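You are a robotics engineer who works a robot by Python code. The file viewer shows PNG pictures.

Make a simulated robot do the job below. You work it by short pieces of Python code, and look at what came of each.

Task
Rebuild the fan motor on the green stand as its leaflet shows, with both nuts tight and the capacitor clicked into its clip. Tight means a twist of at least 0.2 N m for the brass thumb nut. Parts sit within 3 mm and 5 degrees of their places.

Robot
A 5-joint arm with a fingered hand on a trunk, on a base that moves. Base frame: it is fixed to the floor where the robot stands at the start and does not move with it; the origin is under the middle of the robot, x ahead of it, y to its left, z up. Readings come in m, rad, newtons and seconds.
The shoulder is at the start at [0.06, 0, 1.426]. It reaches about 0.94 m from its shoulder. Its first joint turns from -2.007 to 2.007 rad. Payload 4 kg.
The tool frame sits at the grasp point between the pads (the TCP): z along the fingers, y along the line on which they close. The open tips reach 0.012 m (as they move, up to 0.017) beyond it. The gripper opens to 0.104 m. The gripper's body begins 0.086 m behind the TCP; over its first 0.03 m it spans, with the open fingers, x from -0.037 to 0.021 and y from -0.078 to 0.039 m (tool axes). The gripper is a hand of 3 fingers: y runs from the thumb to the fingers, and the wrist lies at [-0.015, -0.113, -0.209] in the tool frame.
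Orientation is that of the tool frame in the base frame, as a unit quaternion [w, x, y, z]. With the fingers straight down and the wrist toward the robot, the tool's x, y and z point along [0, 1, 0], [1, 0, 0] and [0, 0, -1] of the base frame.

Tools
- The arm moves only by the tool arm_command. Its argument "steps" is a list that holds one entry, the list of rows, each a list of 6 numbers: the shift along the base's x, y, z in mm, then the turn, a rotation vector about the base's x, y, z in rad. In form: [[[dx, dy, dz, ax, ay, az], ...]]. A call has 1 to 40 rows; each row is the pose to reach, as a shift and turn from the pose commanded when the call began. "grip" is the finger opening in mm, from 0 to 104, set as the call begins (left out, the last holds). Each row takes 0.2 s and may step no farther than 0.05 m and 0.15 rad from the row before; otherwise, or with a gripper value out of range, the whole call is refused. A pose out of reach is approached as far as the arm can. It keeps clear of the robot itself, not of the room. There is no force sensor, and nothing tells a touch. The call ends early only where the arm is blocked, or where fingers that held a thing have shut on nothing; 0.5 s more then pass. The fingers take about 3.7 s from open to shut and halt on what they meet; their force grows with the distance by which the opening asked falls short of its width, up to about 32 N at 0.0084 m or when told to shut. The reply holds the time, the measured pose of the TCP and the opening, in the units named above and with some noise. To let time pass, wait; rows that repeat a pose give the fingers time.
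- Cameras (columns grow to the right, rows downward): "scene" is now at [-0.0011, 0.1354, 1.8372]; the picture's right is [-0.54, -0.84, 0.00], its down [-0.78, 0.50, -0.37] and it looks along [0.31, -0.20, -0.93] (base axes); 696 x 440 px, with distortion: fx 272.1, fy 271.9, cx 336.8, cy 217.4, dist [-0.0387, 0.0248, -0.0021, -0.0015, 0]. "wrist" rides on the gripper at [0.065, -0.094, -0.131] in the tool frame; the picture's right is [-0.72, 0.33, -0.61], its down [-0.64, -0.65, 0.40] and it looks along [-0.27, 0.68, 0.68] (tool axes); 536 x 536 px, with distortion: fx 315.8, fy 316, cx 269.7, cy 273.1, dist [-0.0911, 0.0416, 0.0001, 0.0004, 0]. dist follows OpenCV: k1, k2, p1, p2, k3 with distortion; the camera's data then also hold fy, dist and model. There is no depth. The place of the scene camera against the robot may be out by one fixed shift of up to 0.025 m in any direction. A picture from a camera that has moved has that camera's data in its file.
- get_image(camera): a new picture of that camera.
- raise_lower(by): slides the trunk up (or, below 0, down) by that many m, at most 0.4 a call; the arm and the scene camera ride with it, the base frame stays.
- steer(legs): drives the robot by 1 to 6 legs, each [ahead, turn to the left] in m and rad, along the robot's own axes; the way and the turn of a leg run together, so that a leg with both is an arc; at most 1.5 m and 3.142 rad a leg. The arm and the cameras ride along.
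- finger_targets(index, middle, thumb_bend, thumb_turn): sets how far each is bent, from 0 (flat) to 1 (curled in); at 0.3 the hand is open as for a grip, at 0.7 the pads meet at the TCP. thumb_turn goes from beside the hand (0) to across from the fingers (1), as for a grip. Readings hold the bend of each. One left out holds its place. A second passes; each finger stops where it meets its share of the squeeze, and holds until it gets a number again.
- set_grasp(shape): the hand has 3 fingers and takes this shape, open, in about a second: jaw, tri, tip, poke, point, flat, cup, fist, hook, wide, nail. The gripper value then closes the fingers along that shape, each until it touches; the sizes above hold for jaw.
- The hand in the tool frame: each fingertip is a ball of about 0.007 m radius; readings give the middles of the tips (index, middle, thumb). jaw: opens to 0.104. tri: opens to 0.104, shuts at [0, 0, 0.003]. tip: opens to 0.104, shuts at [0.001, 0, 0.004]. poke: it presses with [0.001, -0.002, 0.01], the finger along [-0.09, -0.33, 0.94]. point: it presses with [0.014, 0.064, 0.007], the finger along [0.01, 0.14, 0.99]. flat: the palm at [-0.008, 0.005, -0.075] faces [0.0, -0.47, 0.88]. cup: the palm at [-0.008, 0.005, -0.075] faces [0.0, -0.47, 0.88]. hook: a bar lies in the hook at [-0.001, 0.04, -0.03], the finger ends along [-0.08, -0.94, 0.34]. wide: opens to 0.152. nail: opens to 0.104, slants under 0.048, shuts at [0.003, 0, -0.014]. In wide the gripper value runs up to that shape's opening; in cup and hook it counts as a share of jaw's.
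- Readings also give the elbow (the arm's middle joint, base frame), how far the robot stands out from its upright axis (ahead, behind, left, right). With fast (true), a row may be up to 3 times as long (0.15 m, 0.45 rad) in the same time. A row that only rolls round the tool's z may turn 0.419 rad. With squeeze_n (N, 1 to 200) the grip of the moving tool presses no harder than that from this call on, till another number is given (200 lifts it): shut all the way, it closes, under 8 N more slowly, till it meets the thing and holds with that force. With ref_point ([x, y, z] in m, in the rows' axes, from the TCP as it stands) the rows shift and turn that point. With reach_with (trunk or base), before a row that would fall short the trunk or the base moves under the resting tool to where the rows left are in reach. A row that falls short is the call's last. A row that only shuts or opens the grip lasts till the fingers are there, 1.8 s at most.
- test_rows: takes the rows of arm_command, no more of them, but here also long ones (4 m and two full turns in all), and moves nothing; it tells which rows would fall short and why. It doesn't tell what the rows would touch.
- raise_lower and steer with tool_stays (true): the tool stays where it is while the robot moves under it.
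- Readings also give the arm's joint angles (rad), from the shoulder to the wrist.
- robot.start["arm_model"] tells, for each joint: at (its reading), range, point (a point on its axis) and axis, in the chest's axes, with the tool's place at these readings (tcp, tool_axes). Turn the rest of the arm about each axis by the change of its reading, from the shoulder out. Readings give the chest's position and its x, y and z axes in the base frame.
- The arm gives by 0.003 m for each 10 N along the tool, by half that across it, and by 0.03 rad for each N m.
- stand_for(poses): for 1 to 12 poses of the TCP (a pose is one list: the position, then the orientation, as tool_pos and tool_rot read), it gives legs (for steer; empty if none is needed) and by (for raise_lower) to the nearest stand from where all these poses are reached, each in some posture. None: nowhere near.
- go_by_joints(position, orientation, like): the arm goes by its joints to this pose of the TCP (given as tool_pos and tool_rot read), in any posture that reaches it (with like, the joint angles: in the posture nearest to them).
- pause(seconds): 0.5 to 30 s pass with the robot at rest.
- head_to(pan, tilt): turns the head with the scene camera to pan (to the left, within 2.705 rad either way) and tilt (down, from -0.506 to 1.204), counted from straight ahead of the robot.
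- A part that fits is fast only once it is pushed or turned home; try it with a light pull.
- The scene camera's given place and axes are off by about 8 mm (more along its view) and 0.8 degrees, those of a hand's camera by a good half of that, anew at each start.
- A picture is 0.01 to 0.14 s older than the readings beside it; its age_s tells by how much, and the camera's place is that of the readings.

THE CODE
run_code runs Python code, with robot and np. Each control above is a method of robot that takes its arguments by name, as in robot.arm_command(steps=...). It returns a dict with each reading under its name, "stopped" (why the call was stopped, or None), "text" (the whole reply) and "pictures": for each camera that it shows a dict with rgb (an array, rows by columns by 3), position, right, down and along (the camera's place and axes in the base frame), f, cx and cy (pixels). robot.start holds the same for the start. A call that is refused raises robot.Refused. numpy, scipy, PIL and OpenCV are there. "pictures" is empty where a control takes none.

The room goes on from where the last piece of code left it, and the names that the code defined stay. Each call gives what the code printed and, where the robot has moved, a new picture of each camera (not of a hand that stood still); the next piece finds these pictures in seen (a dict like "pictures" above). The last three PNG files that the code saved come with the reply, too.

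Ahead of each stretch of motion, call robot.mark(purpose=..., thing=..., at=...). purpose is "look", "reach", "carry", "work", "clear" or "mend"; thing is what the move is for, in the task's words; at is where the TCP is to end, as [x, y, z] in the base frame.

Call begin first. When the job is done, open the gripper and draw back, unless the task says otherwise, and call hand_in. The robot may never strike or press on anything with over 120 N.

Request:
begin()

```text
The code runs in /workdir/runs/start0.
t: 0.0
tool_pos: [0.3084, -0.14, 0.9567]
tool_rot: [0.207, 0.857, 0.452, 0.133]
width: 0.1037
shape: jaw
bend: [0.3, 0.3, 0.3, 0.97]
fingertips: [[0.0056, 0.0577, 0.0027], [-0.0108, 0.0592, 0.0042], [0.0, -0.0588, 0.0028]]
joint angles: [0.572, 1.707, 0.0, 2.302, 0.0, -2.011, 0.044]
elbow: [0.3367, -0.1791, 1.3447]
trunk travel left (down, up): [-0.939, 0.051]
robot x, y, heading: [0.0001, 0.0016, 0.003]
stands out: [0.423, 0.286, 0.326, 0.326]
chest position: [-0.0004, 0.0003, 1.4249]
chest axes: [[1.0, 0.0, 0.0], [0.0, 1.0, 0.0], [0.0, 0.0, 1.0]]
head pan, tilt: [-0.567, 1.19]
at 0 s; pictures: scene, wrist
```

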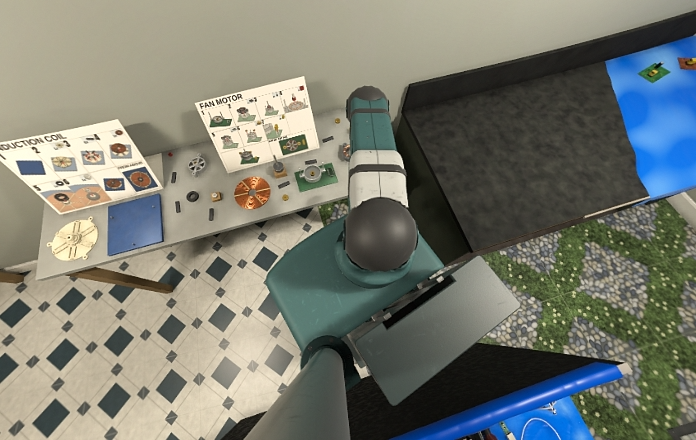

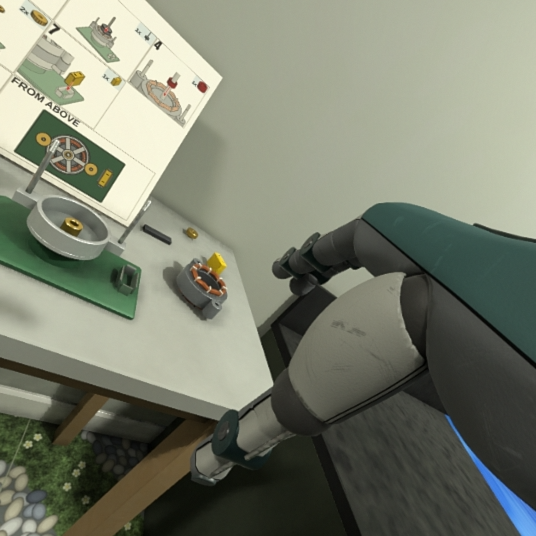

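```python
import json, os
from PIL import Image
s=robot.start
for k,v in s.items():
    if k not in('pictures',): print(k, v)
for c,p in s['pictures'].items():
    print(c,{k:v for k,v in p.items() if k!='rgb'})
im=Image.fromarray(s['pictures']['scene']['rgb'])
im.crop((150,60,400,240)).resize((1500,1080),Image.LANCZOS).save('a.png')
Image.fromarray(s['pictures']['wrist']['rgb']).crop((0,0,270,340)).resize((1080,1360),Image.LANCZOS).save('b.png')
print(os.getcwd(), [m for m in dir(robot) if not m.startswith('_')])
```

```text
stopped None
text t: 0.0
tool_pos: [0.3084, -0.14, 0.9567]
tool_rot: [0.207, 0.857, 0.452, 0.133]
width: 0.1037
shape: jaw
bend: [0.3, 0.3, 0.3, 0.97]
fingertips: [[0.0056, 0.0577, 0.0027], [-0.0108, 0.0592, 0.0042], [0.0, -0.0588, 0.0028]]
joint angles: [0.572, 1.707, 0.0, 2.302, 0.0, -2.011, 0.044]
elbow: [0.3367, -0.1791, 1.3447]
trunk travel left (down, up): [-0.939, 0.051]
robot x, y, heading: [0.0001, 0.0016, 0.003]
stands out: [0.423, 0.286, 0.326, 0.326]
chest position: [-0.0004, 0.0003, 1.4249]
chest axes: [[1.0, 0.0, 0.0], [0.0, 1.0, 0.0], [0.0, 0.0, 1.0]]
head pan, tilt: [-0.567, 1.19]
t 0.0
tool_pos [0.3084, -0.14, 0.9567]
tool_rot [0.207, 0.857, 0.452, 0.133]
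width 0.1037
shape jaw
bend [0.3, 0.3, 0.3, 0.97]
fingertips [[0.0056, 0.0577, 0.0027], [-0.0108, 0.0592, 0.0042], [0.0, -0.0588, 0.0028]]
joint angles [0.572, 1.707, 0.0, 2.302, 0.0, -2.011, 0.044]
elbow [0.3367, -0.1791, 1.3447]
trunk travel left (down, up) [-0.939, 0.051]
robot x, y, heading [0.0001, 0.0016, 0.003]
stands out [0.423, 0.286, 0.326, 0.326]
chest position [-0.0004, 0.0003, 1.4249]
chest axes [[1.0, 0.0, 0.0], [0.0, 1.0, 0.0], [0.0, 0.0, 1.0]]
head pan, tilt [-0.567, 1.19]
arm_model {'at': [0.57247, 1.70728, 0.0, 2.30244, 0.0, -2.0101, 0.04416], 'range': [[-1.95477, 1.95477], [-0.31416, 2.70526], [0.0, 0.0], [0.03491, 2.56563], [0.0, 0.0], [-2.00713, 2.00713], [-3.00197, 3.00197]], 'point': [[0.06, 0.0, -0.0999], [0.06, 0.0, 0.0001], [0.1448, -0.0546, -0.0138], [0.3383, -0.1794, -0.0831], [0.2858, -0.1455, -0.185], [0.1311, -0.0459, -0.3408], [0.1847, -0.0803, -0.37]], 'axis': [[0.0, 0.0, -1.0], [0.5416, 0.8406, 0.0], [0.0, 0.0, 0.0], [0.5416, 0.8406, 0.0], [0.0, 0.0, 0.0], [0.5416, 0.8406, 0.0], [0.7645, -0.4926, -0.4158]], 'slides': [False, False, False, False, False, False, False], 'tcp': [0.308, -0.14, -0.4702], 'tool_axes': [[0.5565, 0.8298, 0.0402], [0.7199, -0.5058, 0.4753], [0.4148, -0.2356, -0.8789]]}
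scene {'position': array([-1.1000e-03,  1.3540e-01,  1.8372e+00]), 'right': array([-0.5377, -0.8431,  0.    ]), 'down': array([-0.7829,  0.4993, -0.3711]), 'along': array([ 0.3129, -0.1996, -0.9286]), 'f': 272.1, 'cx': 336.8, 'cy': 217.4, 'fy': 271.9, 'dist': array([-0.0387,  0.0248, -0.0021, -0.0015,  0.    ]), 'model': 'radial', 'age_s': 0.127}
wrist {'position': array([ 0.2224, -0.0074,  1.0304]), 'right': array([-0.421 , -0.6174,  0.6645]), 'down': array([-0.6594, -0.2948, -0.6915]), 'along': array([ 0.6229, -0.7294, -0.283 ]), 'f': 315.8, 'cx': 269.7, 'cy': 273.1, 'fy': 316.0, 'dist': array([-0.0911,  0.0416,  0.0001,  0.0004,  0.    ]), 'model': 'radial', 'age_s': 0.13}
/workdir/runs/start0 ['Refused', 'start']
at 0 s; pictures: a.png, b.png
```

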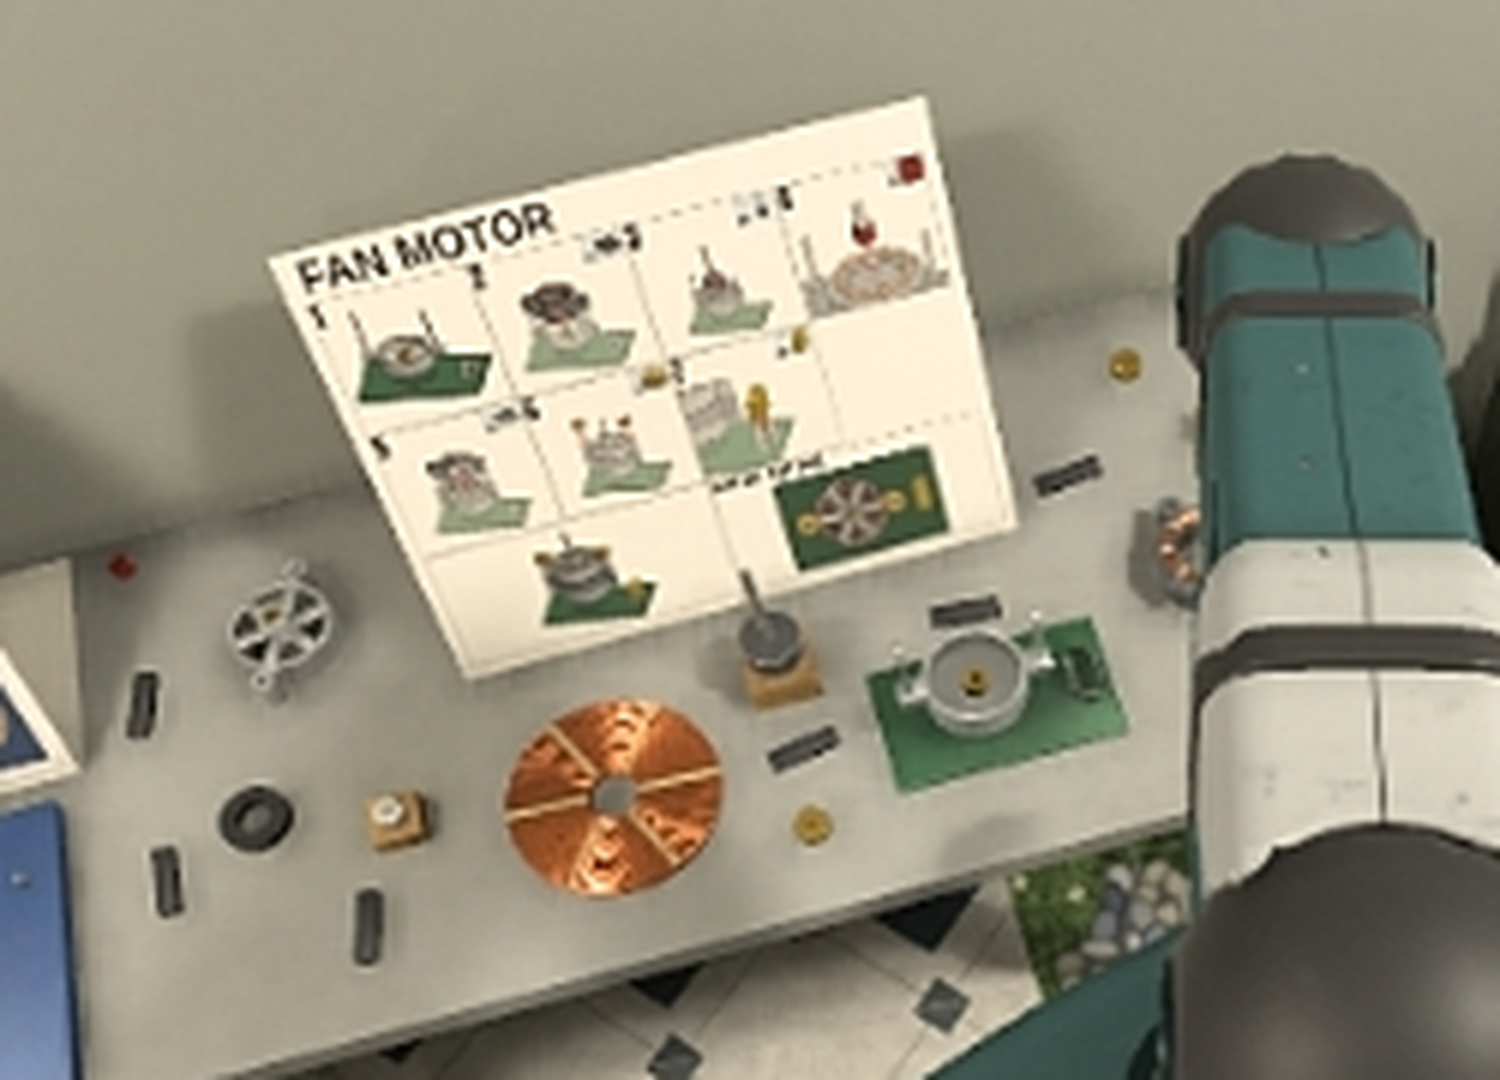

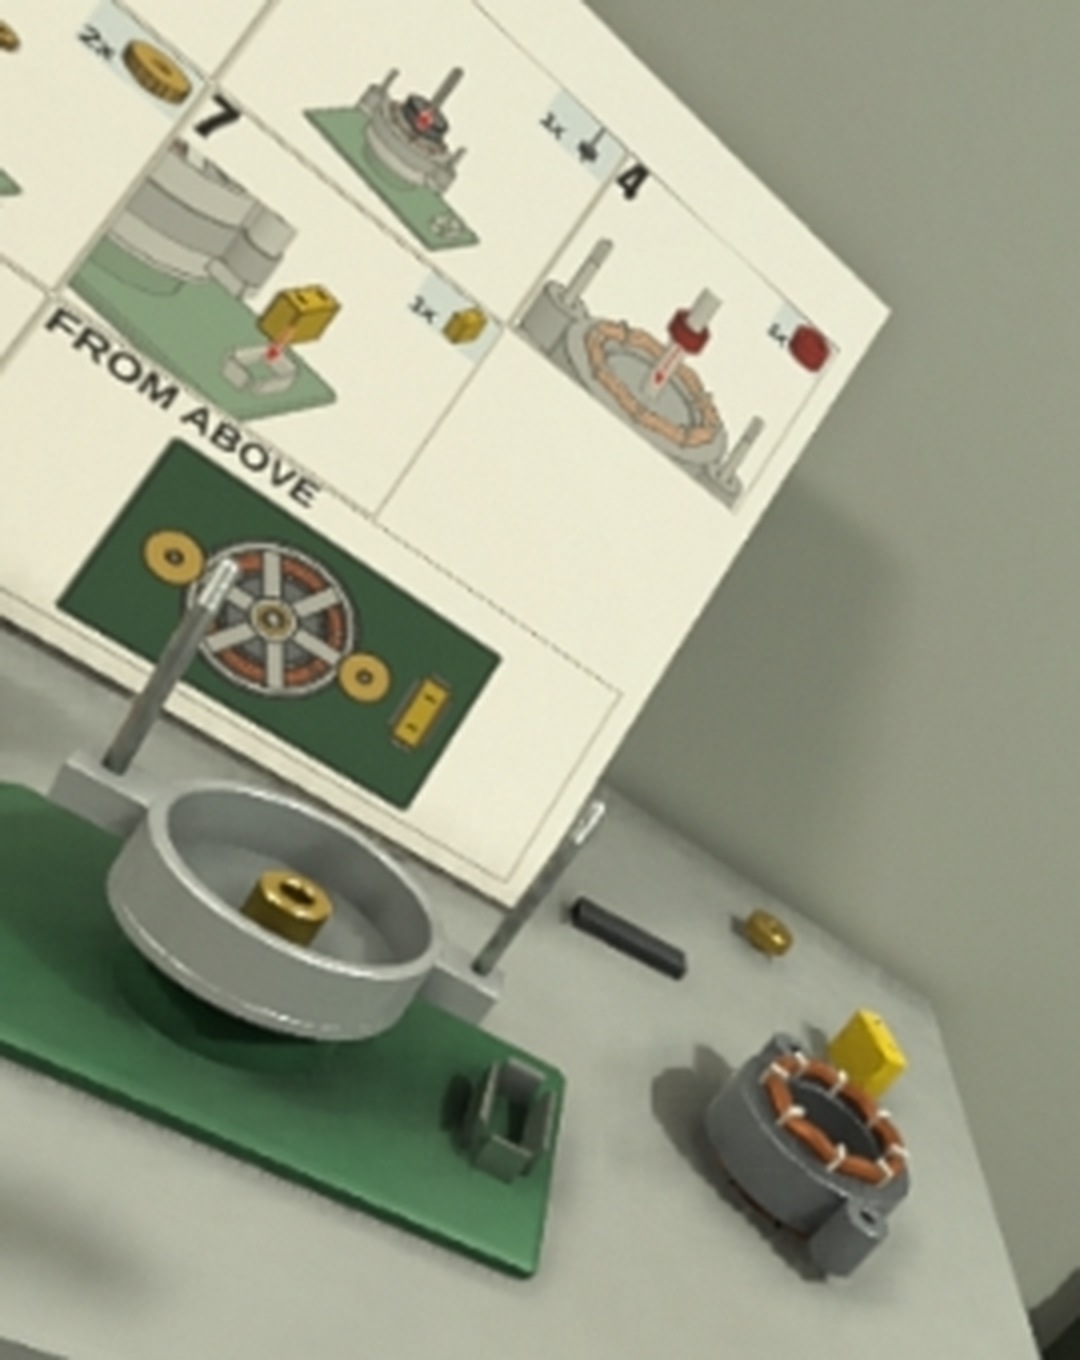

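```python
import cv2, pickle
from scipy.spatial.transform import Rotation as Rot
from scipy.optimize import least_squares
np.set_printoptions(precision=4,suppress=True,linewidth=160)
def K_(p): return np.array([[p['f'],0,p['cx']],[0,p['fy'],p['cy']],[0,0,1.]])
def Rc(p):
    M=np.stack([p['right'],p['down'],p['along']],1).astype(float)
    U,S,Vt=np.linalg.svd(M); return U@Vt
def ray(p,uv):
    x=cv2.undistortPointsIter(np.array([[uv]],float),K_(p),np.array(p['dist'],float),None,None,(cv2.TERM_CRITERIA_COUNT|cv2.TERM_CRITERIA_EPS,50,1e-9))[0,0]
    d=Rc(p)@np.array([x[0],x[1],1]); return d/np.linalg.norm(d)
def proj(p,X):
    X=np.atleast_2d(np.array(X,float)); Y=(X-p['position'])@Rc(p)
    x=Y[:,0]/Y[:,2]; y=Y[:,1]/Y[:,2]; k1,k2,p1,p2,k3=p['dist']; r2=x*x+y*y
    g=1+k1*r2+k2*r2**2+k3*r2**3
    xd=x*g+2*p1*x*y+p2*(r2+2*x*x); yd=y*g+p1*(r2+2*y*y)+2*p2*x*y
    return np.stack([p['f']*xd+p['cx'],p['fy']*yd+p['cy']],1)
def onz(p,uv,z):
    d=ray(p,uv); return p['position']+d*(z-p['position'][2])/d[2]
def tri(obs):
    A=np.zeros((3,3));b=np.zeros(3)
    for p,uv in obs:
        d=ray(p,uv);M=np.eye(3)-np.outer(d,d);A+=M;b+=M@p['position']
    X=np.linalg.solve(A,b)
    return X,[np.round(proj(p,X)[0]-uv,1) for p,uv in obs]
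def q2R(q): return Rot.from_quat([q[1],q[2],q[3],q[0]]).as_matrix()
def R2q(R):
    q=Rot.from_matrix(R).as_quat(); return [q[3],q[0],q[1],q[2]]
def crop(p,box,sc,name,pts=None,grid=0):
    rgb=p['rgb'] if isinstance(p,dict) else p
    x0,y0,x1,y1=[int(v) for v in box]
    im=np.array(Image.fromarray(np.clip(rgb,0,255).astype(np.uint8)).crop((x0,y0,x1,y1)).resize(((x1-x0)*sc,(y1-y0)*sc),Image.BICUBIC))
    if grid:
        for x in range((x0//grid+1)*grid,x1,grid):
            X=int((x-x0+.5)*sc); cv2.line(im,(X,0),(X,12),(255,0,255),1); cv2.putText(im,str(x),(X-12,26),0,.45,(255,0,255),1)
        for y in range((y0//grid+1)*grid,y1,grid):
            Y=int((y-y0+.5)*sc); cv2.line(im,(0,Y),(12,Y),(255,0,255),1); cv2.putText(im,str(y),(14,Y+4),0,.45,(255,0,255),1)
    if pts is not None:
        for u,v in pts:
            if abs(u)<1e4 and abs(v)<1e4: cv2.circle(im,(int(round((u-x0+.5)*sc-.5)),int(round((v-y0+.5)*sc-.5))),1,(255,0,0),-1)
    if name: Image.fromarray(im).save(name)
    return im
r=robot.get_image(camera='wrist')
print(r['text']); print(r.keys()); print({k:v for k,v in r['pictures']['wrist'].items() if k!='rgb'})
S0=s['pictures']['scene'];W0=s['pictures']['wrist']
def sc(x,y): return (150+x/6-.5,60+y/6-.5)
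def wr(x,y): return (x/4-.5,y/4-.5)
for n,a,b in [('stand corner',sc(1130,732),wr(533,1275)),('stand far',sc(1090,617),wr(567,1078)),('bearing',sc(975,680),wr(293,892)),('nut',sc(1125,365),wr(770,930)),('leaflet',sc(1018,527),wr(515,908)),('leaf top',sc(925,95),wr(890,310)),('stud r',sc(1036,615),wr(598,803)),('stud l',sc(897,650),wr(228,562))]:
    print(n,tri([(S0,a),(W0,b)]))
```

```text
taken
dict_keys(['stopped', 'text', 'taken', 'pictures'])
{'position': array([ 0.2224, -0.0074,  1.0304]), 'right': array([-0.421 , -0.6174,  0.6645]), 'down': array([-0.6594, -0.2948, -0.6915]), 'along': array([ 0.6229, -0.7294, -0.283 ]), 'f': 315.8, 'cx': 269.7, 'cy': 273.1, 'fy': 316.0, 'dist': array([-0.0911,  0.0416,  0.0001,  0.0004,  0.    ]), 'model': 'radial', 'age_s': 0.13}
stand corner (array([ 0.4973, -0.1939,  0.7723]), [array([1.1, 0.1]), array([-3.3, -2.6])])
stand far (array([ 0.5957, -0.2202,  0.7779]), [array([ 1., -0.]), array([-2.6, -1.8])])
bearing (array([ 0.572 , -0.1048,  0.8224]), [array([ 0.2, -0.1]), array([-0.9, -0.4])])
nut (array([ 0.7772, -0.3682,  0.7882]), [array([1., 0.]), array([-1.8, -1.5])])
leaflet (array([ 0.6951, -0.2135,  0.7812]), [array([ 0.4, -0.1]), array([-1.1, -0.7])])
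leaf top (array([ 0.8332, -0.2476,  1.0613]), [array([ 0.9, -0.2]), array([-1.6, -1.4])])
stud r (array([ 0.549 , -0.1493,  0.8992]), [array([ 0.8, -0.1]), array([-2.8, -1.8])])
stud l (array([ 0.5767, -0.0544,  0.8993]), [array([ 0.2, -0.1]), array([-1. , -0.4])])
at 0 s; pictures: none, as the robot has not moved
```

```python
def shot(cam,n=6):
    ps=[robot.get_image(camera=cam)['pictures'][cam] for i in range(n)]
    p=dict(ps[-1]); p['rgb']=np.mean([q['rgb'].astype(np.float32) for q in ps],0)
    for k in('position','right','down','along'): p[k]=np.mean([q[k] for q in ps],0)
    p['spread']=np.std([q['position'] for q in ps],0); p['noise']=float(np.std([q['rgb'].astype(np.float32) for q in ps],0).mean())
    return p
def ortho(p,z,xr,yr,res,name,step=0.05,pts=None):
    xs=np.arange(xr[1],xr[0],-res); ys=np.arange(yr[1],yr[0],-res)
    X,Y=np.meshgrid(xs,ys,indexing='ij'); P=np.stack([X.ravel(),Y.ravel(),np.full(X.size,z)],1)
    uv=proj(p,P).reshape(X.shape+(2,)).astype(np.float32)
    bad=(((P-p['position'])@Rc(p))[:,2]<0.01).reshape(X.shape); uv[bad]=-10
    im=np.clip(cv2.remap(p['rgb'].astype(np.float32),uv[...,0],uv[...,1],cv2.INTER_CUBIC),0,255).astype(np.uint8)
    for x in np.arange(np.ceil(xr[0]/step)*step,xr[1],step):
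        i=int(round((xr[1]-x)/res)); cv2.putText(im,'%.3f'%x,(2,i+4),0,.45,(255,0,255),1)
        for y in np.arange(np.ceil(yr[0]/step)*step,yr[1],step):
            j=int(round((yr[1]-y)/res)); cv2.drawMarker(im,(j,i),(255,0,255),cv2.MARKER_CROSS,6,1)
    for y in np.arange(np.ceil(yr[0]/step)*step,yr[1],step):
        j=int(round((yr[1]-y)/res)); cv2.putText(im,'%.3f'%y,(j-22,14),0,.42,(255,0,255),1)
    if pts is not None:
        for q in pts: cv2.circle(im,(int(round((yr[1]-q[1])/res)),int(round((xr[1]-q[0])/res))),1,(255,0,0),-1)
    if name: Image.fromarray(im).save(name)
    return im
S0=shot('scene',8); W0=shot('wrist',8); print(S0['noise'],W0['noise'],S0['spread'])
ortho(S0,0.77,(0.35,1.0),(-0.55,0.6),0.0008,'a.png',0.1)
ortho(S0,0.0,(-1.0,1.2),(-1.3,1.5),0.002,'b.png',0.2)
crop(S0,(0,0,696,440),2,'c.png');
```

```text
0.699183464050293 4.900164604187012 [0. 0. 0.]
at 0 s; pictures: a.png, b.png, c.png
```

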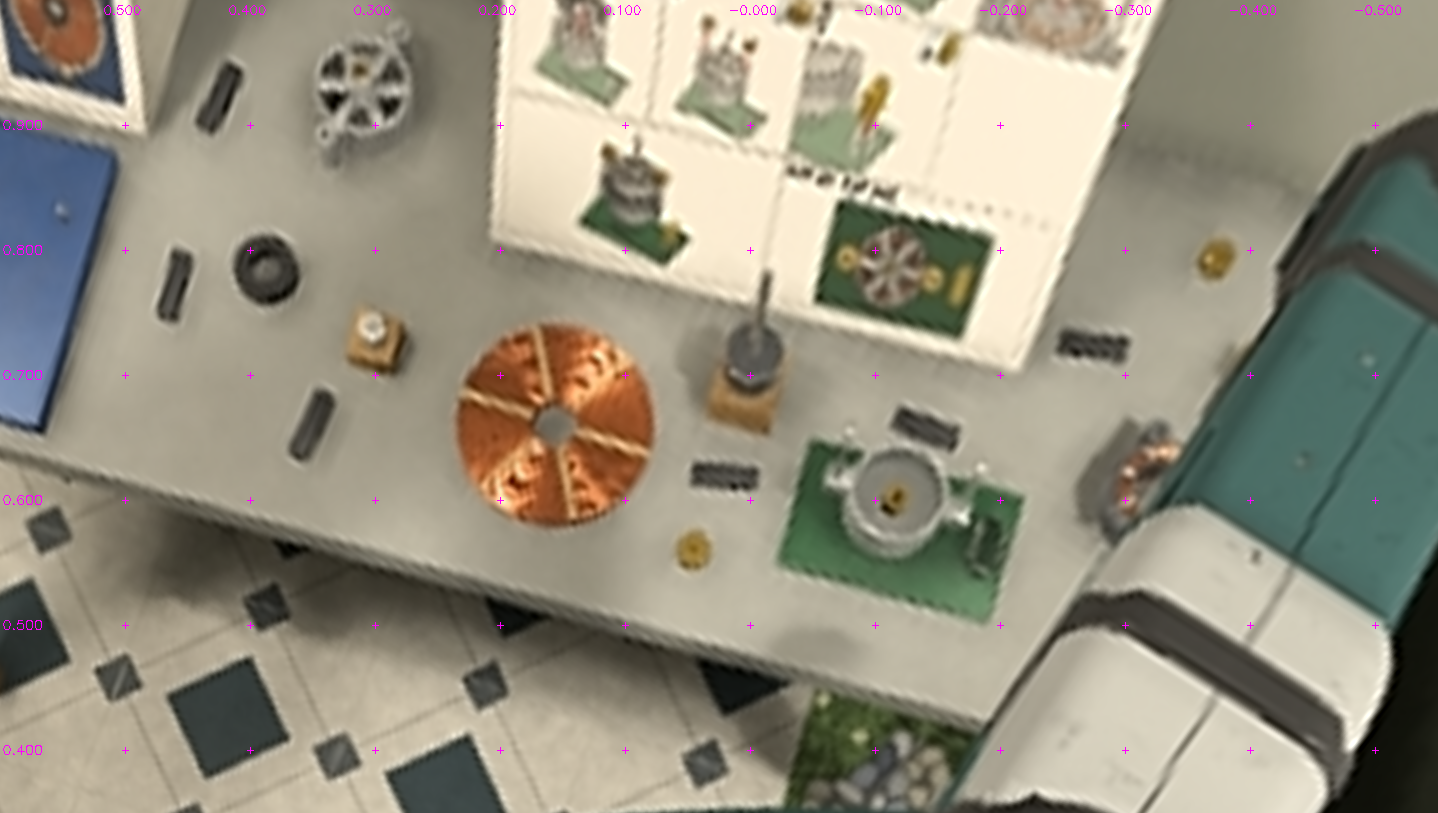

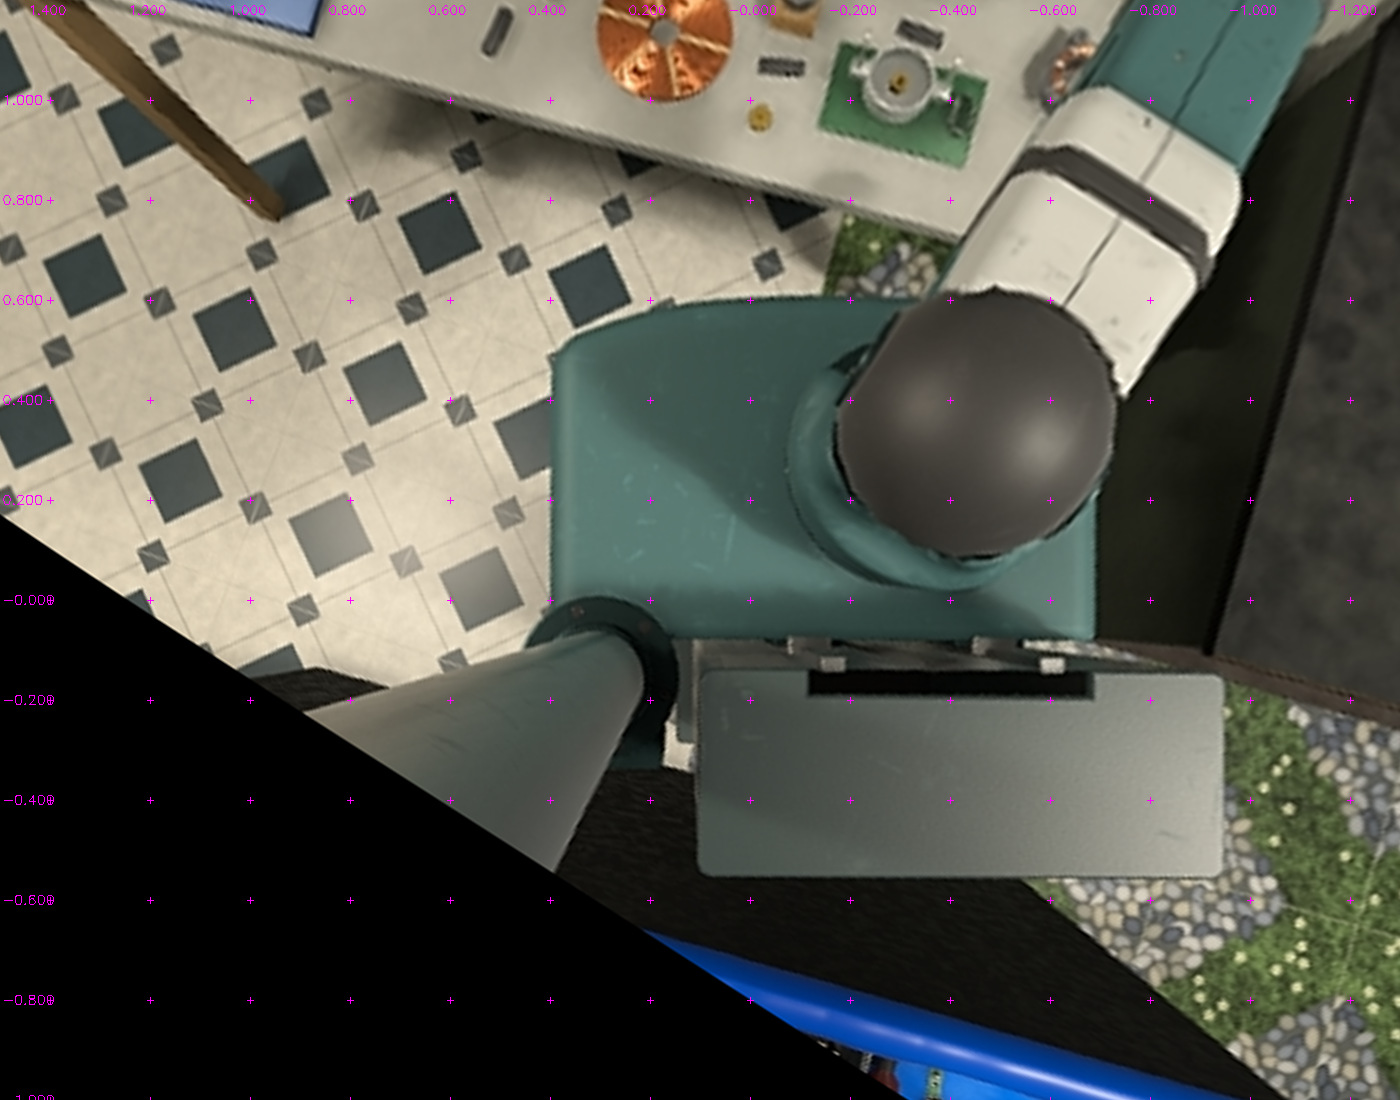

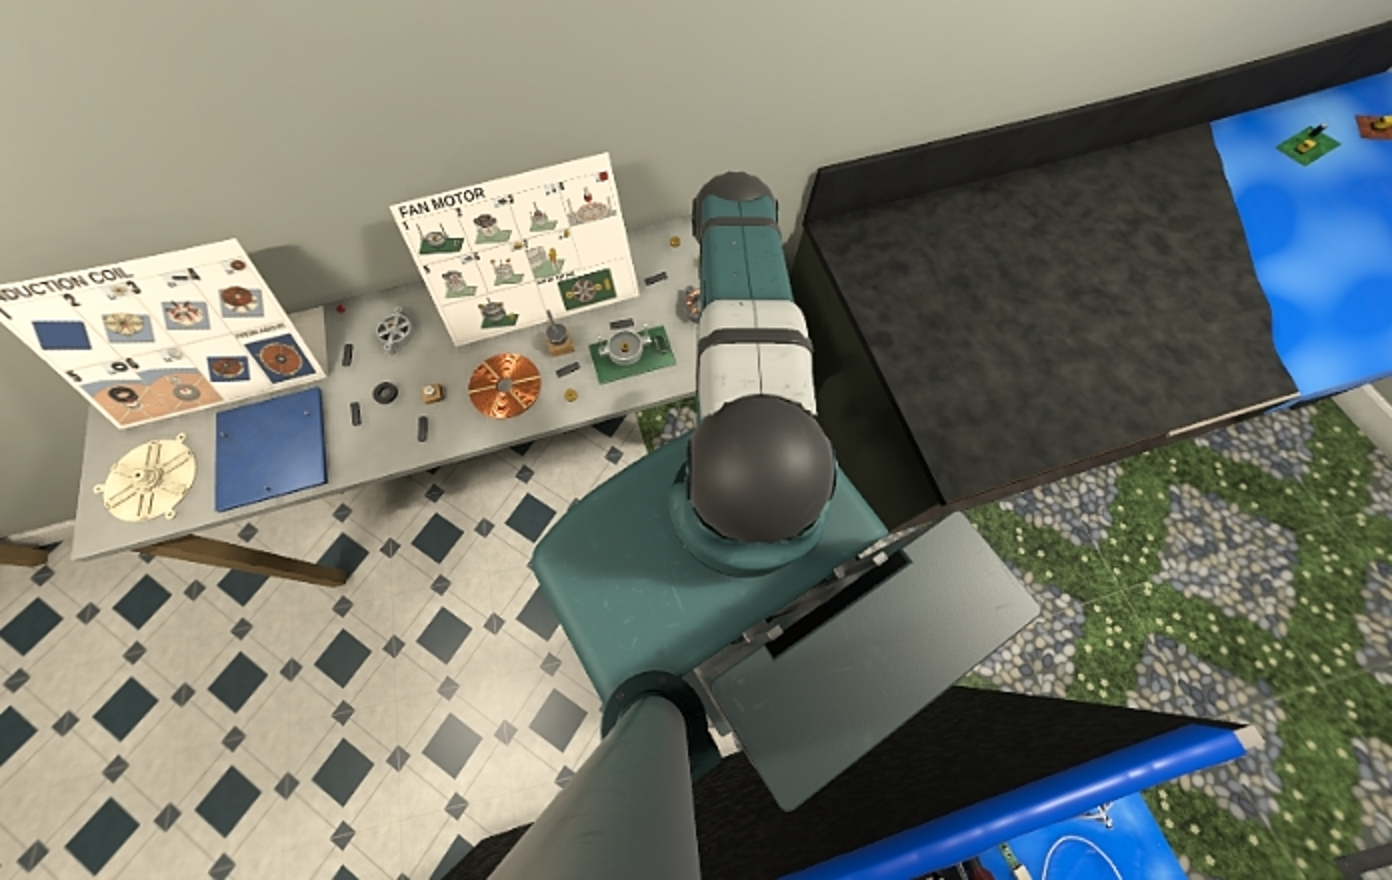

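```python
crop(W0,(160,215,250,330),10,'a.png',grid=10)
crop(W0,(0,125,170,330),7,'b.png',grid=10)
crop(W0,(0,200,400,536),3,'c.png',grid=20);
```

```text
at 0 s; pictures: a.png, b.png, c.png
```

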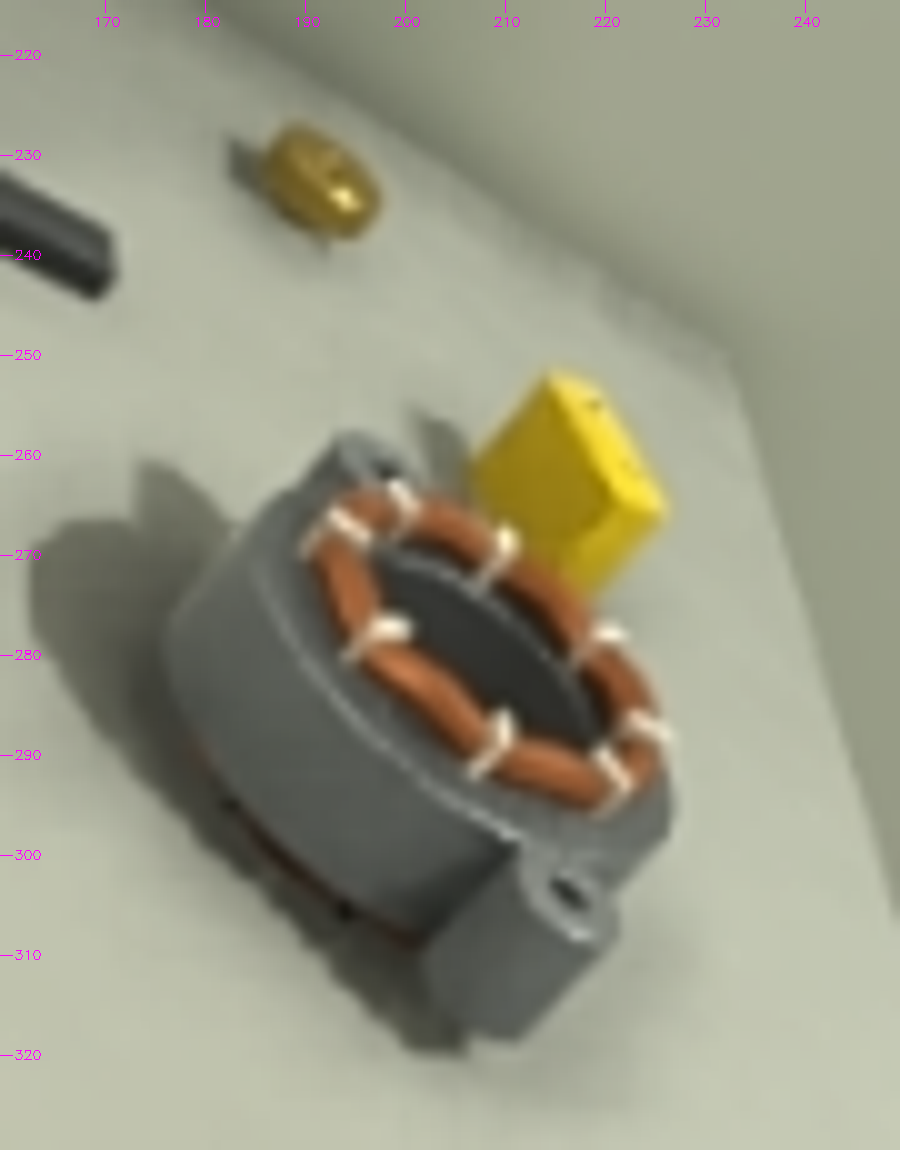

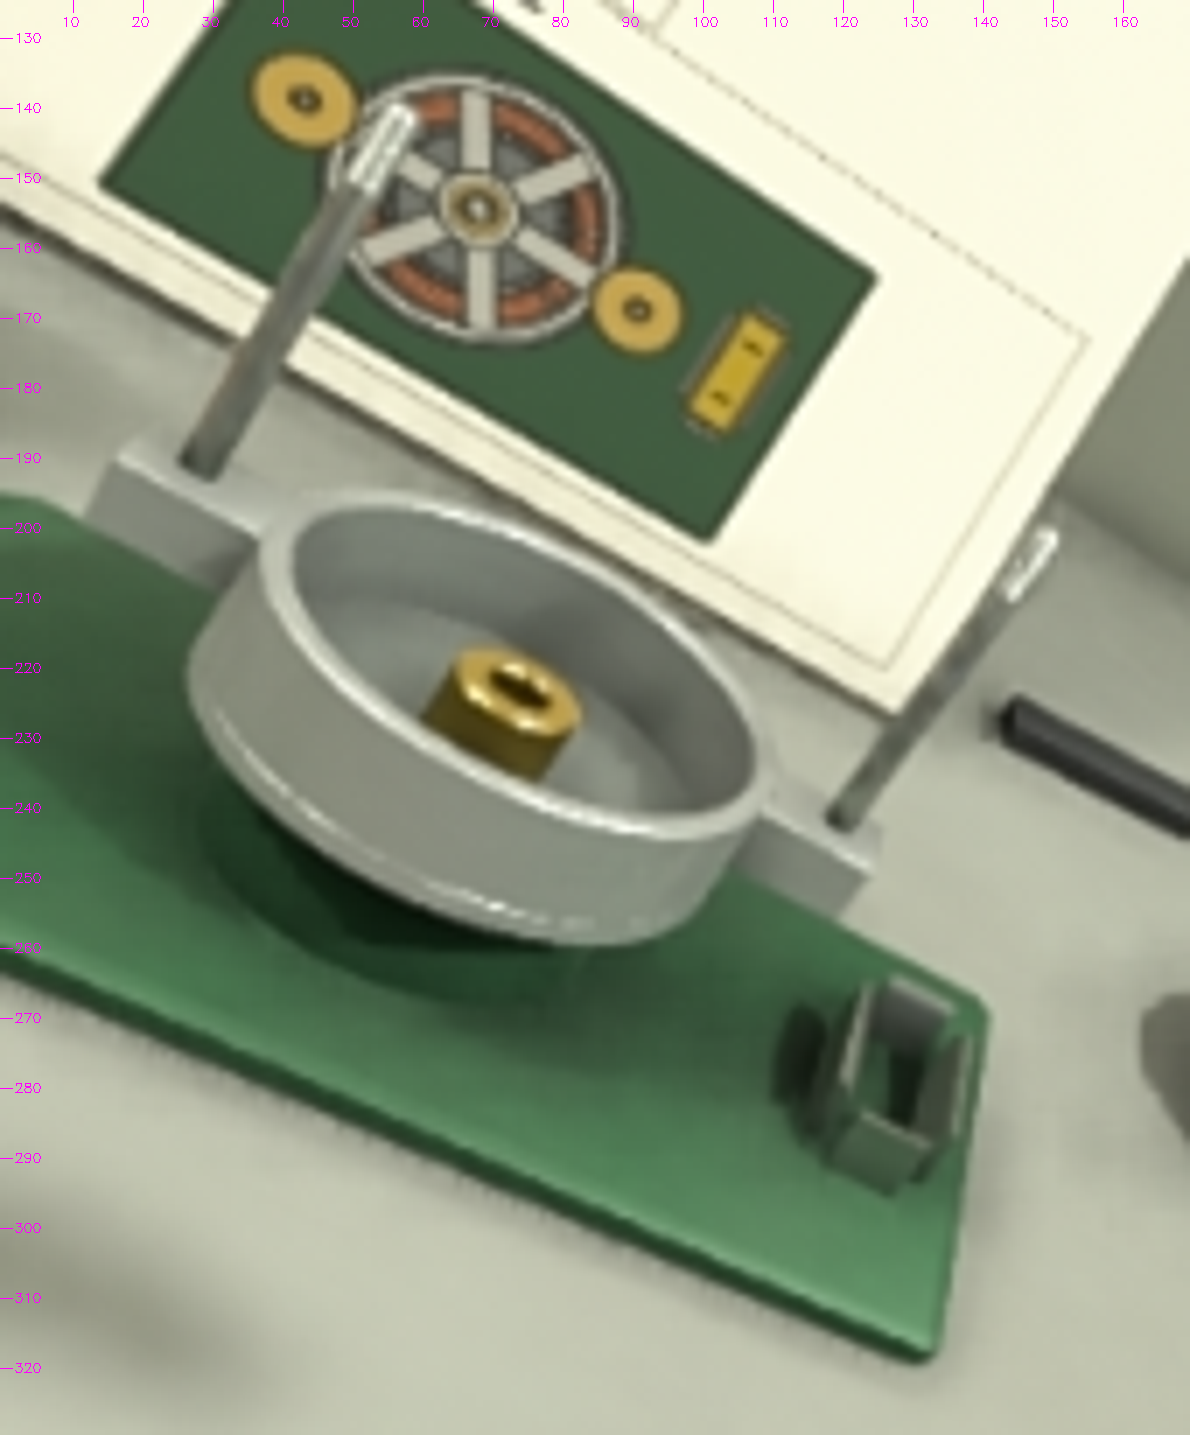

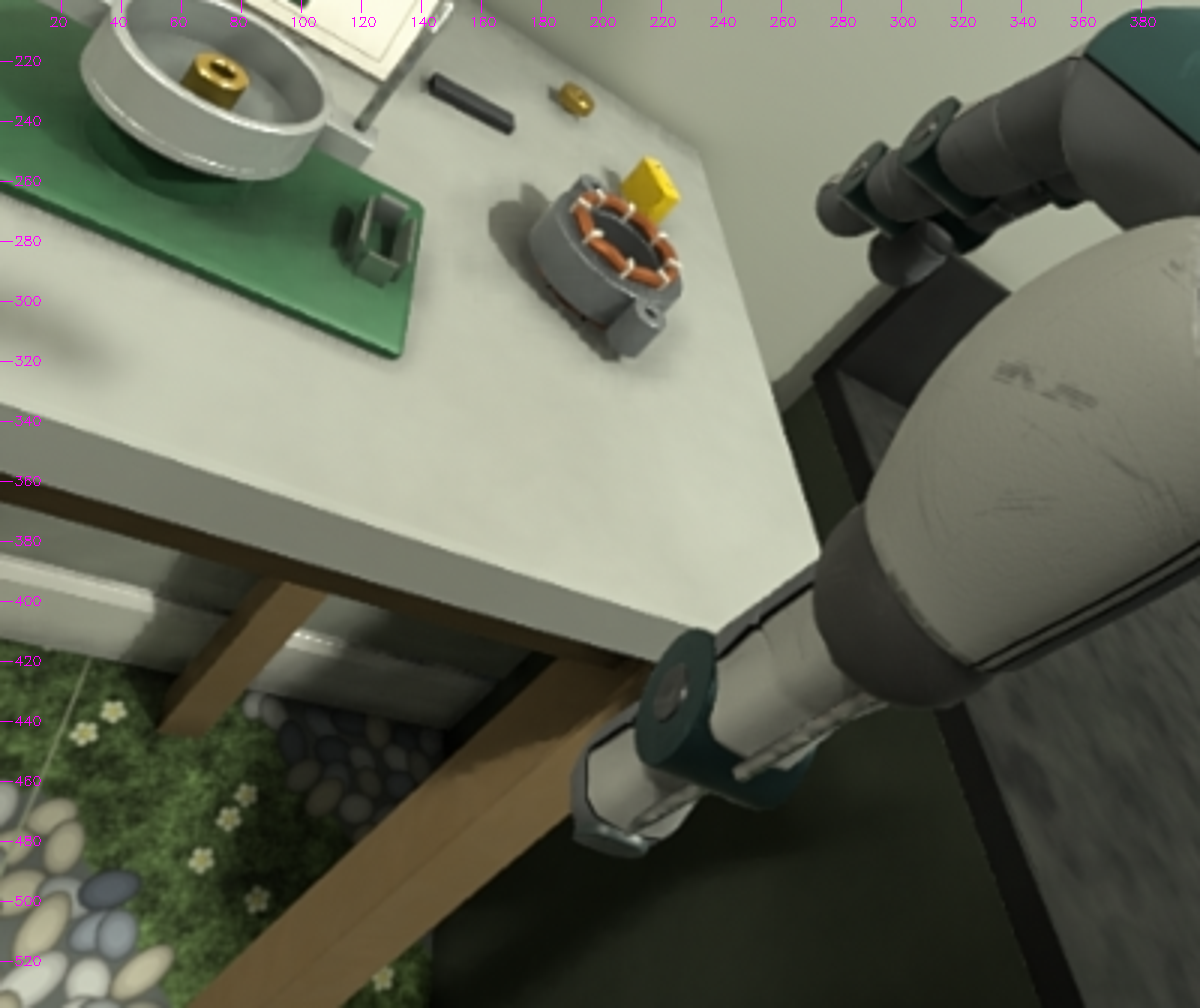

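```python
def az(v): return np.degrees(np.arctan2(v[1],v[0]))
for zt in (0.76,0.77):
    print('zt',zt)
    a=onz(W0,(197.6,261.5),zt+.033);b=onz(W0,(216.2,303.7),zt+.033);print('stator',a,b,(a+b)/2,np.linalg.norm(a-b),az(a-b))
    c=[onz(W0,u,zt+.028) for u in[(214.3,251.7),(219.5,253.2),(226.3,265.7),(220.5,264)]];print('cap',np.mean(c,0),az(c[0]-c[3]),az(c[1]-c[2]),np.linalg.norm(c[0]-c[3]),np.linalg.norm(c[2]-c[3]))
    print('nut',onz(W0,(192.7,231.3),zt+.012))
    e=[onz(W0,u,zt) for u in[(0,333.5),(230,409),(233,250),(273,383)]];print('edge',e,az(e[0]-e[1]),az(e[2]-e[3]))
    print('leg',onz(W0,(185,417),zt-.06),onz(W0,(214,421),zt-.06),'rear leg floor',onz(W0,(54,444),0),onz(W0,(68,445),0))
    for h in (0.05,0.055,0.06):
        a=onz(W0,(28,191.5),zt+h);b=onz(W0,(119.3,242),zt+h);print('studs',h,a,b,np.linalg.norm(a-b),az(a-b))
AM=s['arm_model']; q0=np.array(AM['at']); PT=np.array(AM['point']); AX=np.array(AM['axis'])
U,_,Vt=np.linalg.svd(np.array(AM['tool_axes']).T); RT0=U@Vt; T0=np.array(AM['tcp'])
def fk(q):
    p=T0.copy();R=RT0.copy()
    for i in (6,5,3,1,0):
        M=Rot.from_rotvec(AX[i]/np.linalg.norm(AX[i])*(q[i]-q0[i])).as_matrix(); p=PT[i]+M@(p-PT[i]);R=M@R
    return p,R
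A_t=RT0.T@AX[6]; A_t/=np.linalg.norm(A_t); W_t=RT0.T@(PT[5]-T0)
print('roll axis',A_t,'wrist',W_t,RT0.T@(PT[6]-T0))
Rs=q2R(s['tool_rot']); ps=np.array(s['tool_pos'])
print('cam in tool',Rs.T@(W0['position']-ps),Rs.T@Rc(W0))
pf,Rf=fk(s['joint angles']); print(pf+s['chest position'],ps)
tips=ps+np.array(s['fingertips'])@Rs.T; print(proj(W0,tips))
r=robot.test_rows(steps=[[[0,0,0,0,0,0.5]]]); print(r)
```

```text
zt 0.76
stator [ 0.6531 -0.3414  0.793 ] [ 0.5455 -0.3421  0.793 ] [ 0.5993 -0.3417  0.793 ] 0.10762434302798578 0.36878923956750587
cap [ 0.7128 -0.429   0.788 ] 0.20932848231619483 1.8506716909170617 0.0417672947774978 0.01896275316316609
nut [ 0.8165 -0.4004  0.772 ]
edge [array([ 0.453 , -0.0697,  0.76  ]), array([ 0.3789, -0.3216,  0.76  ]), array([ 0.8511, -0.5625,  0.76  ]), array([ 0.4238, -0.4447,  0.76  ])] 73.61467278958433 -15.419882256764872
leg [ 0.4032 -0.2997  0.7   ] [ 0.3952 -0.3493  0.7   ] rear leg floor [ 0.7146 -0.4131  0.    ] [ 0.7079 -0.4516  0.    ]
studs 0.05 [ 0.6216 -0.0617  0.81  ] [ 0.5895 -0.1715  0.81  ] 0.11436937246890354 73.70301478438265
studs 0.055 [ 0.6125 -0.0605  0.815 ] [ 0.5812 -0.1678  0.815 ] 0.11177478597913709 73.70301478438267
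studs 0.06 [ 0.6035 -0.0593  0.82  ] [ 0.5728 -0.164   0.82  ] 0.10918019948937069 73.70301478438265
zt 0.77
stator [ 0.635  -0.3273  0.803 ] [ 0.5319 -0.328   0.803 ] [ 0.5834 -0.3277  0.803 ] 0.10309088291728706 0.3687892395674687
cap [ 0.6926 -0.4116  0.798 ] 0.2093284823162653 1.8506716909169534 0.04004422156060438 0.018180461366005717
nut [ 0.7935 -0.3851  0.782 ]
edge [array([ 0.4445, -0.0674,  0.77  ]), array([ 0.3731, -0.31  ,  0.77  ]), array([ 0.8279, -0.542 ,  0.77  ]), array([ 0.4164, -0.4285,  0.77  ])] 73.61467278958433 -15.419882256764888
leg [ 0.3977 -0.2909  0.71  ] [ 0.3899 -0.339   0.71  ] rear leg floor [ 0.7146 -0.4131  0.    ] [ 0.7079 -0.4516  0.    ]
studs 0.05 [ 0.6035 -0.0593  0.82  ] [ 0.5728 -0.164   0.82  ] 0.10918019948937069 73.70301478438265
studs 0.055 [ 0.5944 -0.058   0.825 ] [ 0.5645 -0.1603  0.825 ] 0.1065856129996043 73.70301478438263
studs 0.06 [ 0.5854 -0.0568  0.83  ] [ 0.5562 -0.1566  0.83  ] 0.10399102650983787 73.70301478438265
roll axis [-0.      0.6019  0.7986] wrist [-0.0152 -0.1134 -0.2093] [-0.015  -0.0713 -0.1533]
cam in tool [ 0.0653 -0.0939 -0.1316] [[-0.7194 -0.6395 -0.2711]
 [ 0.3247 -0.6547  0.6826]
 [-0.614   0.4031  0.6786]]
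[ 0.308  -0.1398  0.9549] [ 0.3084 -0.14    0.9567]
[[284.2734 262.7339]
 [300.3331 277.7377]
 [213.8857 442.1373]]
{'stopped': None, 'text': 'would fall short: row 1 (row 1: joint 4 at its end (1 is at the shoulder); short by 0.001 m and 0.489 rad; no clear posture reaches the last pose from here; it does with the tool turned by [-0.297, 0.401, -0.157] rad about the base axes; with reach_with the robot looks for a place from which the rows are in reach)\nfingertips at the last pose, as now bent (base frame): [[0.361, -0.14, 0.981], [0.361, -0.157, 0.98], [0.257, -0.134, 0.926]]', 'would fall short': 'row 1 (row 1: joint 4 at its end (1 is at the shoulder); short by 0.001 m and 0.489 rad; no clear posture reaches the last pose from here; it does with the tool turned by [-0.297, 0.401, -0.157] rad about the base axes; with reach_with the robot looks for a place from which the rows are in reach)', 'fingertips at the last pose, as now bent (base frame)': [[0.361, -0.14, 0.981], [0.361, -0.157, 0.98], [0.257, -0.134, 0.926]], 'pictures': {}}
at 0 s; pictures: scene, wrist
```

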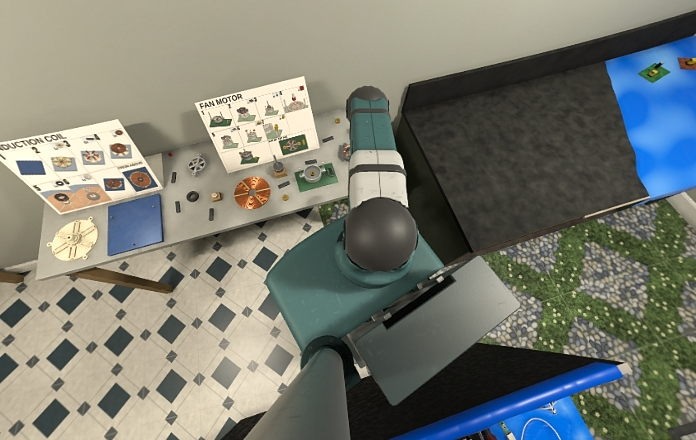

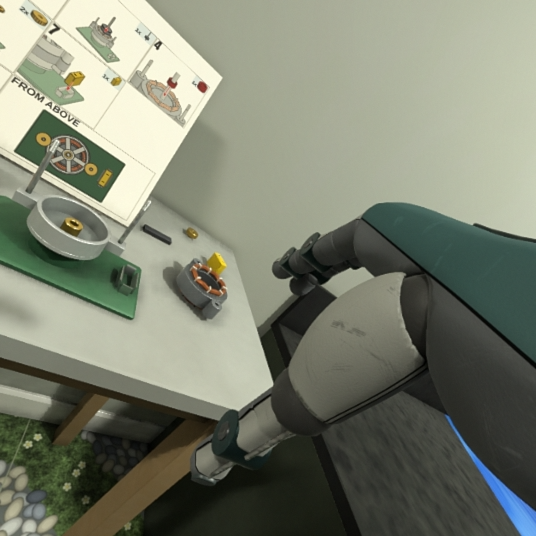

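```python
from scipy.optimize import brentq
D=np.radians
ST={'r':dict(s)}; LOG=[]; PICS={}
def shoulder(r=None):
    r=r or ST['r']; return np.array(r['chest position'])+0.06*np.array(r['chest axes'][0])
def Rz(a): return Rot.from_rotvec([0,0,a]).as_matrix()
def Rplane(al,th):
    a=np.array([np.sin(al),0,-np.cos(al)]); ph=np.array([np.cos(al),0,np.sin(al)])
    R=np.stack([[0,1,0],A_t[1]*a+A_t[2]*ph,A_t[2]*a-A_t[1]*ph],1)
    return Rot.from_rotvec(a*th).as_matrix()@R
def orient(p,al,th,S=None,full=False):
    S=ST['S'] if S is None else S
    R=Rplane(al,th); lat=-(R@W_t)[1]; d=np.array(p[:2])-S[:2]
    g=np.arctan2(d[1],d[0])-np.arcsin(lat/np.linalg.norm(d))
    return (Rz(g)@R,g) if full else Rz(g)@R
def params(p,R,S=None):
    S=ST['S'] if S is None else S
    w=p+R@W_t-S; g=np.arctan2(w[1],w[0]); M=Rz(-g)@R; a=M@A_t; al=np.arctan2(a[0],-a[2])
    rv=Rot.from_matrix(M@Rplane(al,0).T).as_rotvec(); return al,float(rv@a),float(a[1])
def alpha(th,beta=0.):
    return brentq(lambda al:Rplane(al,th)[2,1]+np.sin(beta),-0.3,1.75)
def cmd_pos():
    # commanded position from test_rows (dithered)
    e=[]
    for d in np.arange(0,1,.2):
        t=robot.test_rows(steps=[[[d,d,d,0,0,0]]])['fingertips at the last pose, as now bent (base frame)']; e.append(np.array(t)-d/1000)
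    return np.mean(np.mean(e,0)-np.array(ST['r']['fingertips'])@ST['R'].T,0)
def rows_from(poses):
    return [list(map(float,np.r_[(p-ST['p'])*1000,Rot.from_matrix(R@ST['R'].T).as_rotvec()])) for p,R in poses]
def plan(wps,v=0.035,w=0.11,blend=0.03,ease=True):
    al,th,_=params(ST['p'],ST['R']); P=[np.r_[ST['p'],al,th]]
    for q in wps:
        q=list(q); P.append(np.r_[q[0],P[-1][3] if len(q)<2 or q[1] is None else q[1],P[-1][4] if len(q)<3 or q[2] is None else q[2]])
    P=np.array(P); L=[max(np.linalg.norm(b[:3]-a[:3])/v,np.linalg.norm(b[3:]-a[3:])/w,1e-6) for a,b in zip(P[:-1],P[1:])]
    c=np.r_[0,np.cumsum(L)]; f=lambda u:np.array([np.interp(u,c,P[:,k]) for k in range(5)])
    n=max(1,int(np.ceil(c[-1]*(1.3 if ease else 1)))); out=[]
    for i in range(1,n+1):
        u=i/n
        if ease and n>3:
            k=.23; u=(u*u/(2*k) if u<k else (1-k-(1-u)**2/(2*k) if u>1-k else u-k/2))/(1-k)
        u*=c[-1]; h=min(blend/v,u,c[-1]-u); x=np.mean([f(u+h*j) for j in np.linspace(-1,1,9)],0)
        out.append((x[:3],orient(x[:3],x[3],x[4])))
    return out
def rep(r,quiet=False):
    ST['r']={k:v for k,v in r.items() if k!='pictures'}; LOG.append((ST['p'].copy(),ST['R'].copy(),ST['r']))
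    if not quiet:
        print('t',r['t'],'stop',r['stopped'],'pos',r['tool_pos'],'err mm',np.round((np.array(r['tool_pos'])-ST['p'])*1000,1),'rot err deg',np.round(np.degrees(Rot.from_matrix(q2R(r['tool_rot'])@ST['R'].T).as_rotvec()),2),'w',r['width'],'bend',r['bend'],'q',r['joint angles'],'chest',r['chest position'])
        ex=[k for k in r if k not in s]
        for k in ex: print('  ',k,r[k])
def run(poses,quiet=False,**kw):
    r=robot.arm_command(steps=[rows_from(poses)],**kw); ST['p'],ST['R']=np.array(poses[-1][0]),poses[-1][1]; rep(r,quiet); return r
def test(poses): print(robot.test_rows(steps=[rows_from(poses)])['text'],len(poses))
def snap(name,n=8):
    p=shot('wrist',n); p['r']=ST['r']; p['cp']=ST['p'].copy(); p['cR']=ST['R'].copy(); PICS[name]=p; return p
ST['S']=shoulder(); ST['p']=ps.copy(); ST['R']=Rs.copy()
print(params(ps,Rs),params(T0+s['chest position'],RT0),cmd_pos())
W0['r']=ST['r']; PICS['w0']=W0
for th in (0,15,25,30,34,40,45,50,60):
    al=alpha(D(th)); R=Rplane(al,D(th)); print(th,round(np.degrees(al),1),'yaw',round(az(R[:,1]),1),'tilt',round(np.degrees(np.arccos(-R[2,2])),1))
P=plan([([0.57,-0.32,1.0],alpha(D(35)),D(35))]); test(P)
```

```text
(np.float64(1.1420565471430393), 0.04355461333603998, 0.003003430654742868) (np.float64(1.1419749748849113), 0.0438388217099101, 0.0007880285333962635) [ 0.3079 -0.1399  0.956 ]
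0 37.0 yaw 0.0 tilt 0.0
15 38.0 yaw -11.9 tilt 9.2
25 39.7 yaw -19.7 tilt 15.7
30 41.0 yaw -23.5 tilt 19.2
34 42.3 yaw -26.5 tilt 22.1
40 44.5 yaw -30.9 tilt 26.8
45 46.8 yaw -34.4 tilt 31.0
50 49.5 yaw -37.7 tilt 35.7
60 56.4 yaw -43.8 tilt 46.2
every row is in reach
fingertips at the last pose, as now bent (base frame): [[0.602, -0.368, 0.999], [0.589, -0.376, 0.991], [0.543, -0.267, 0.997]] 12
at 0 s; pictures: scene, wrist
```

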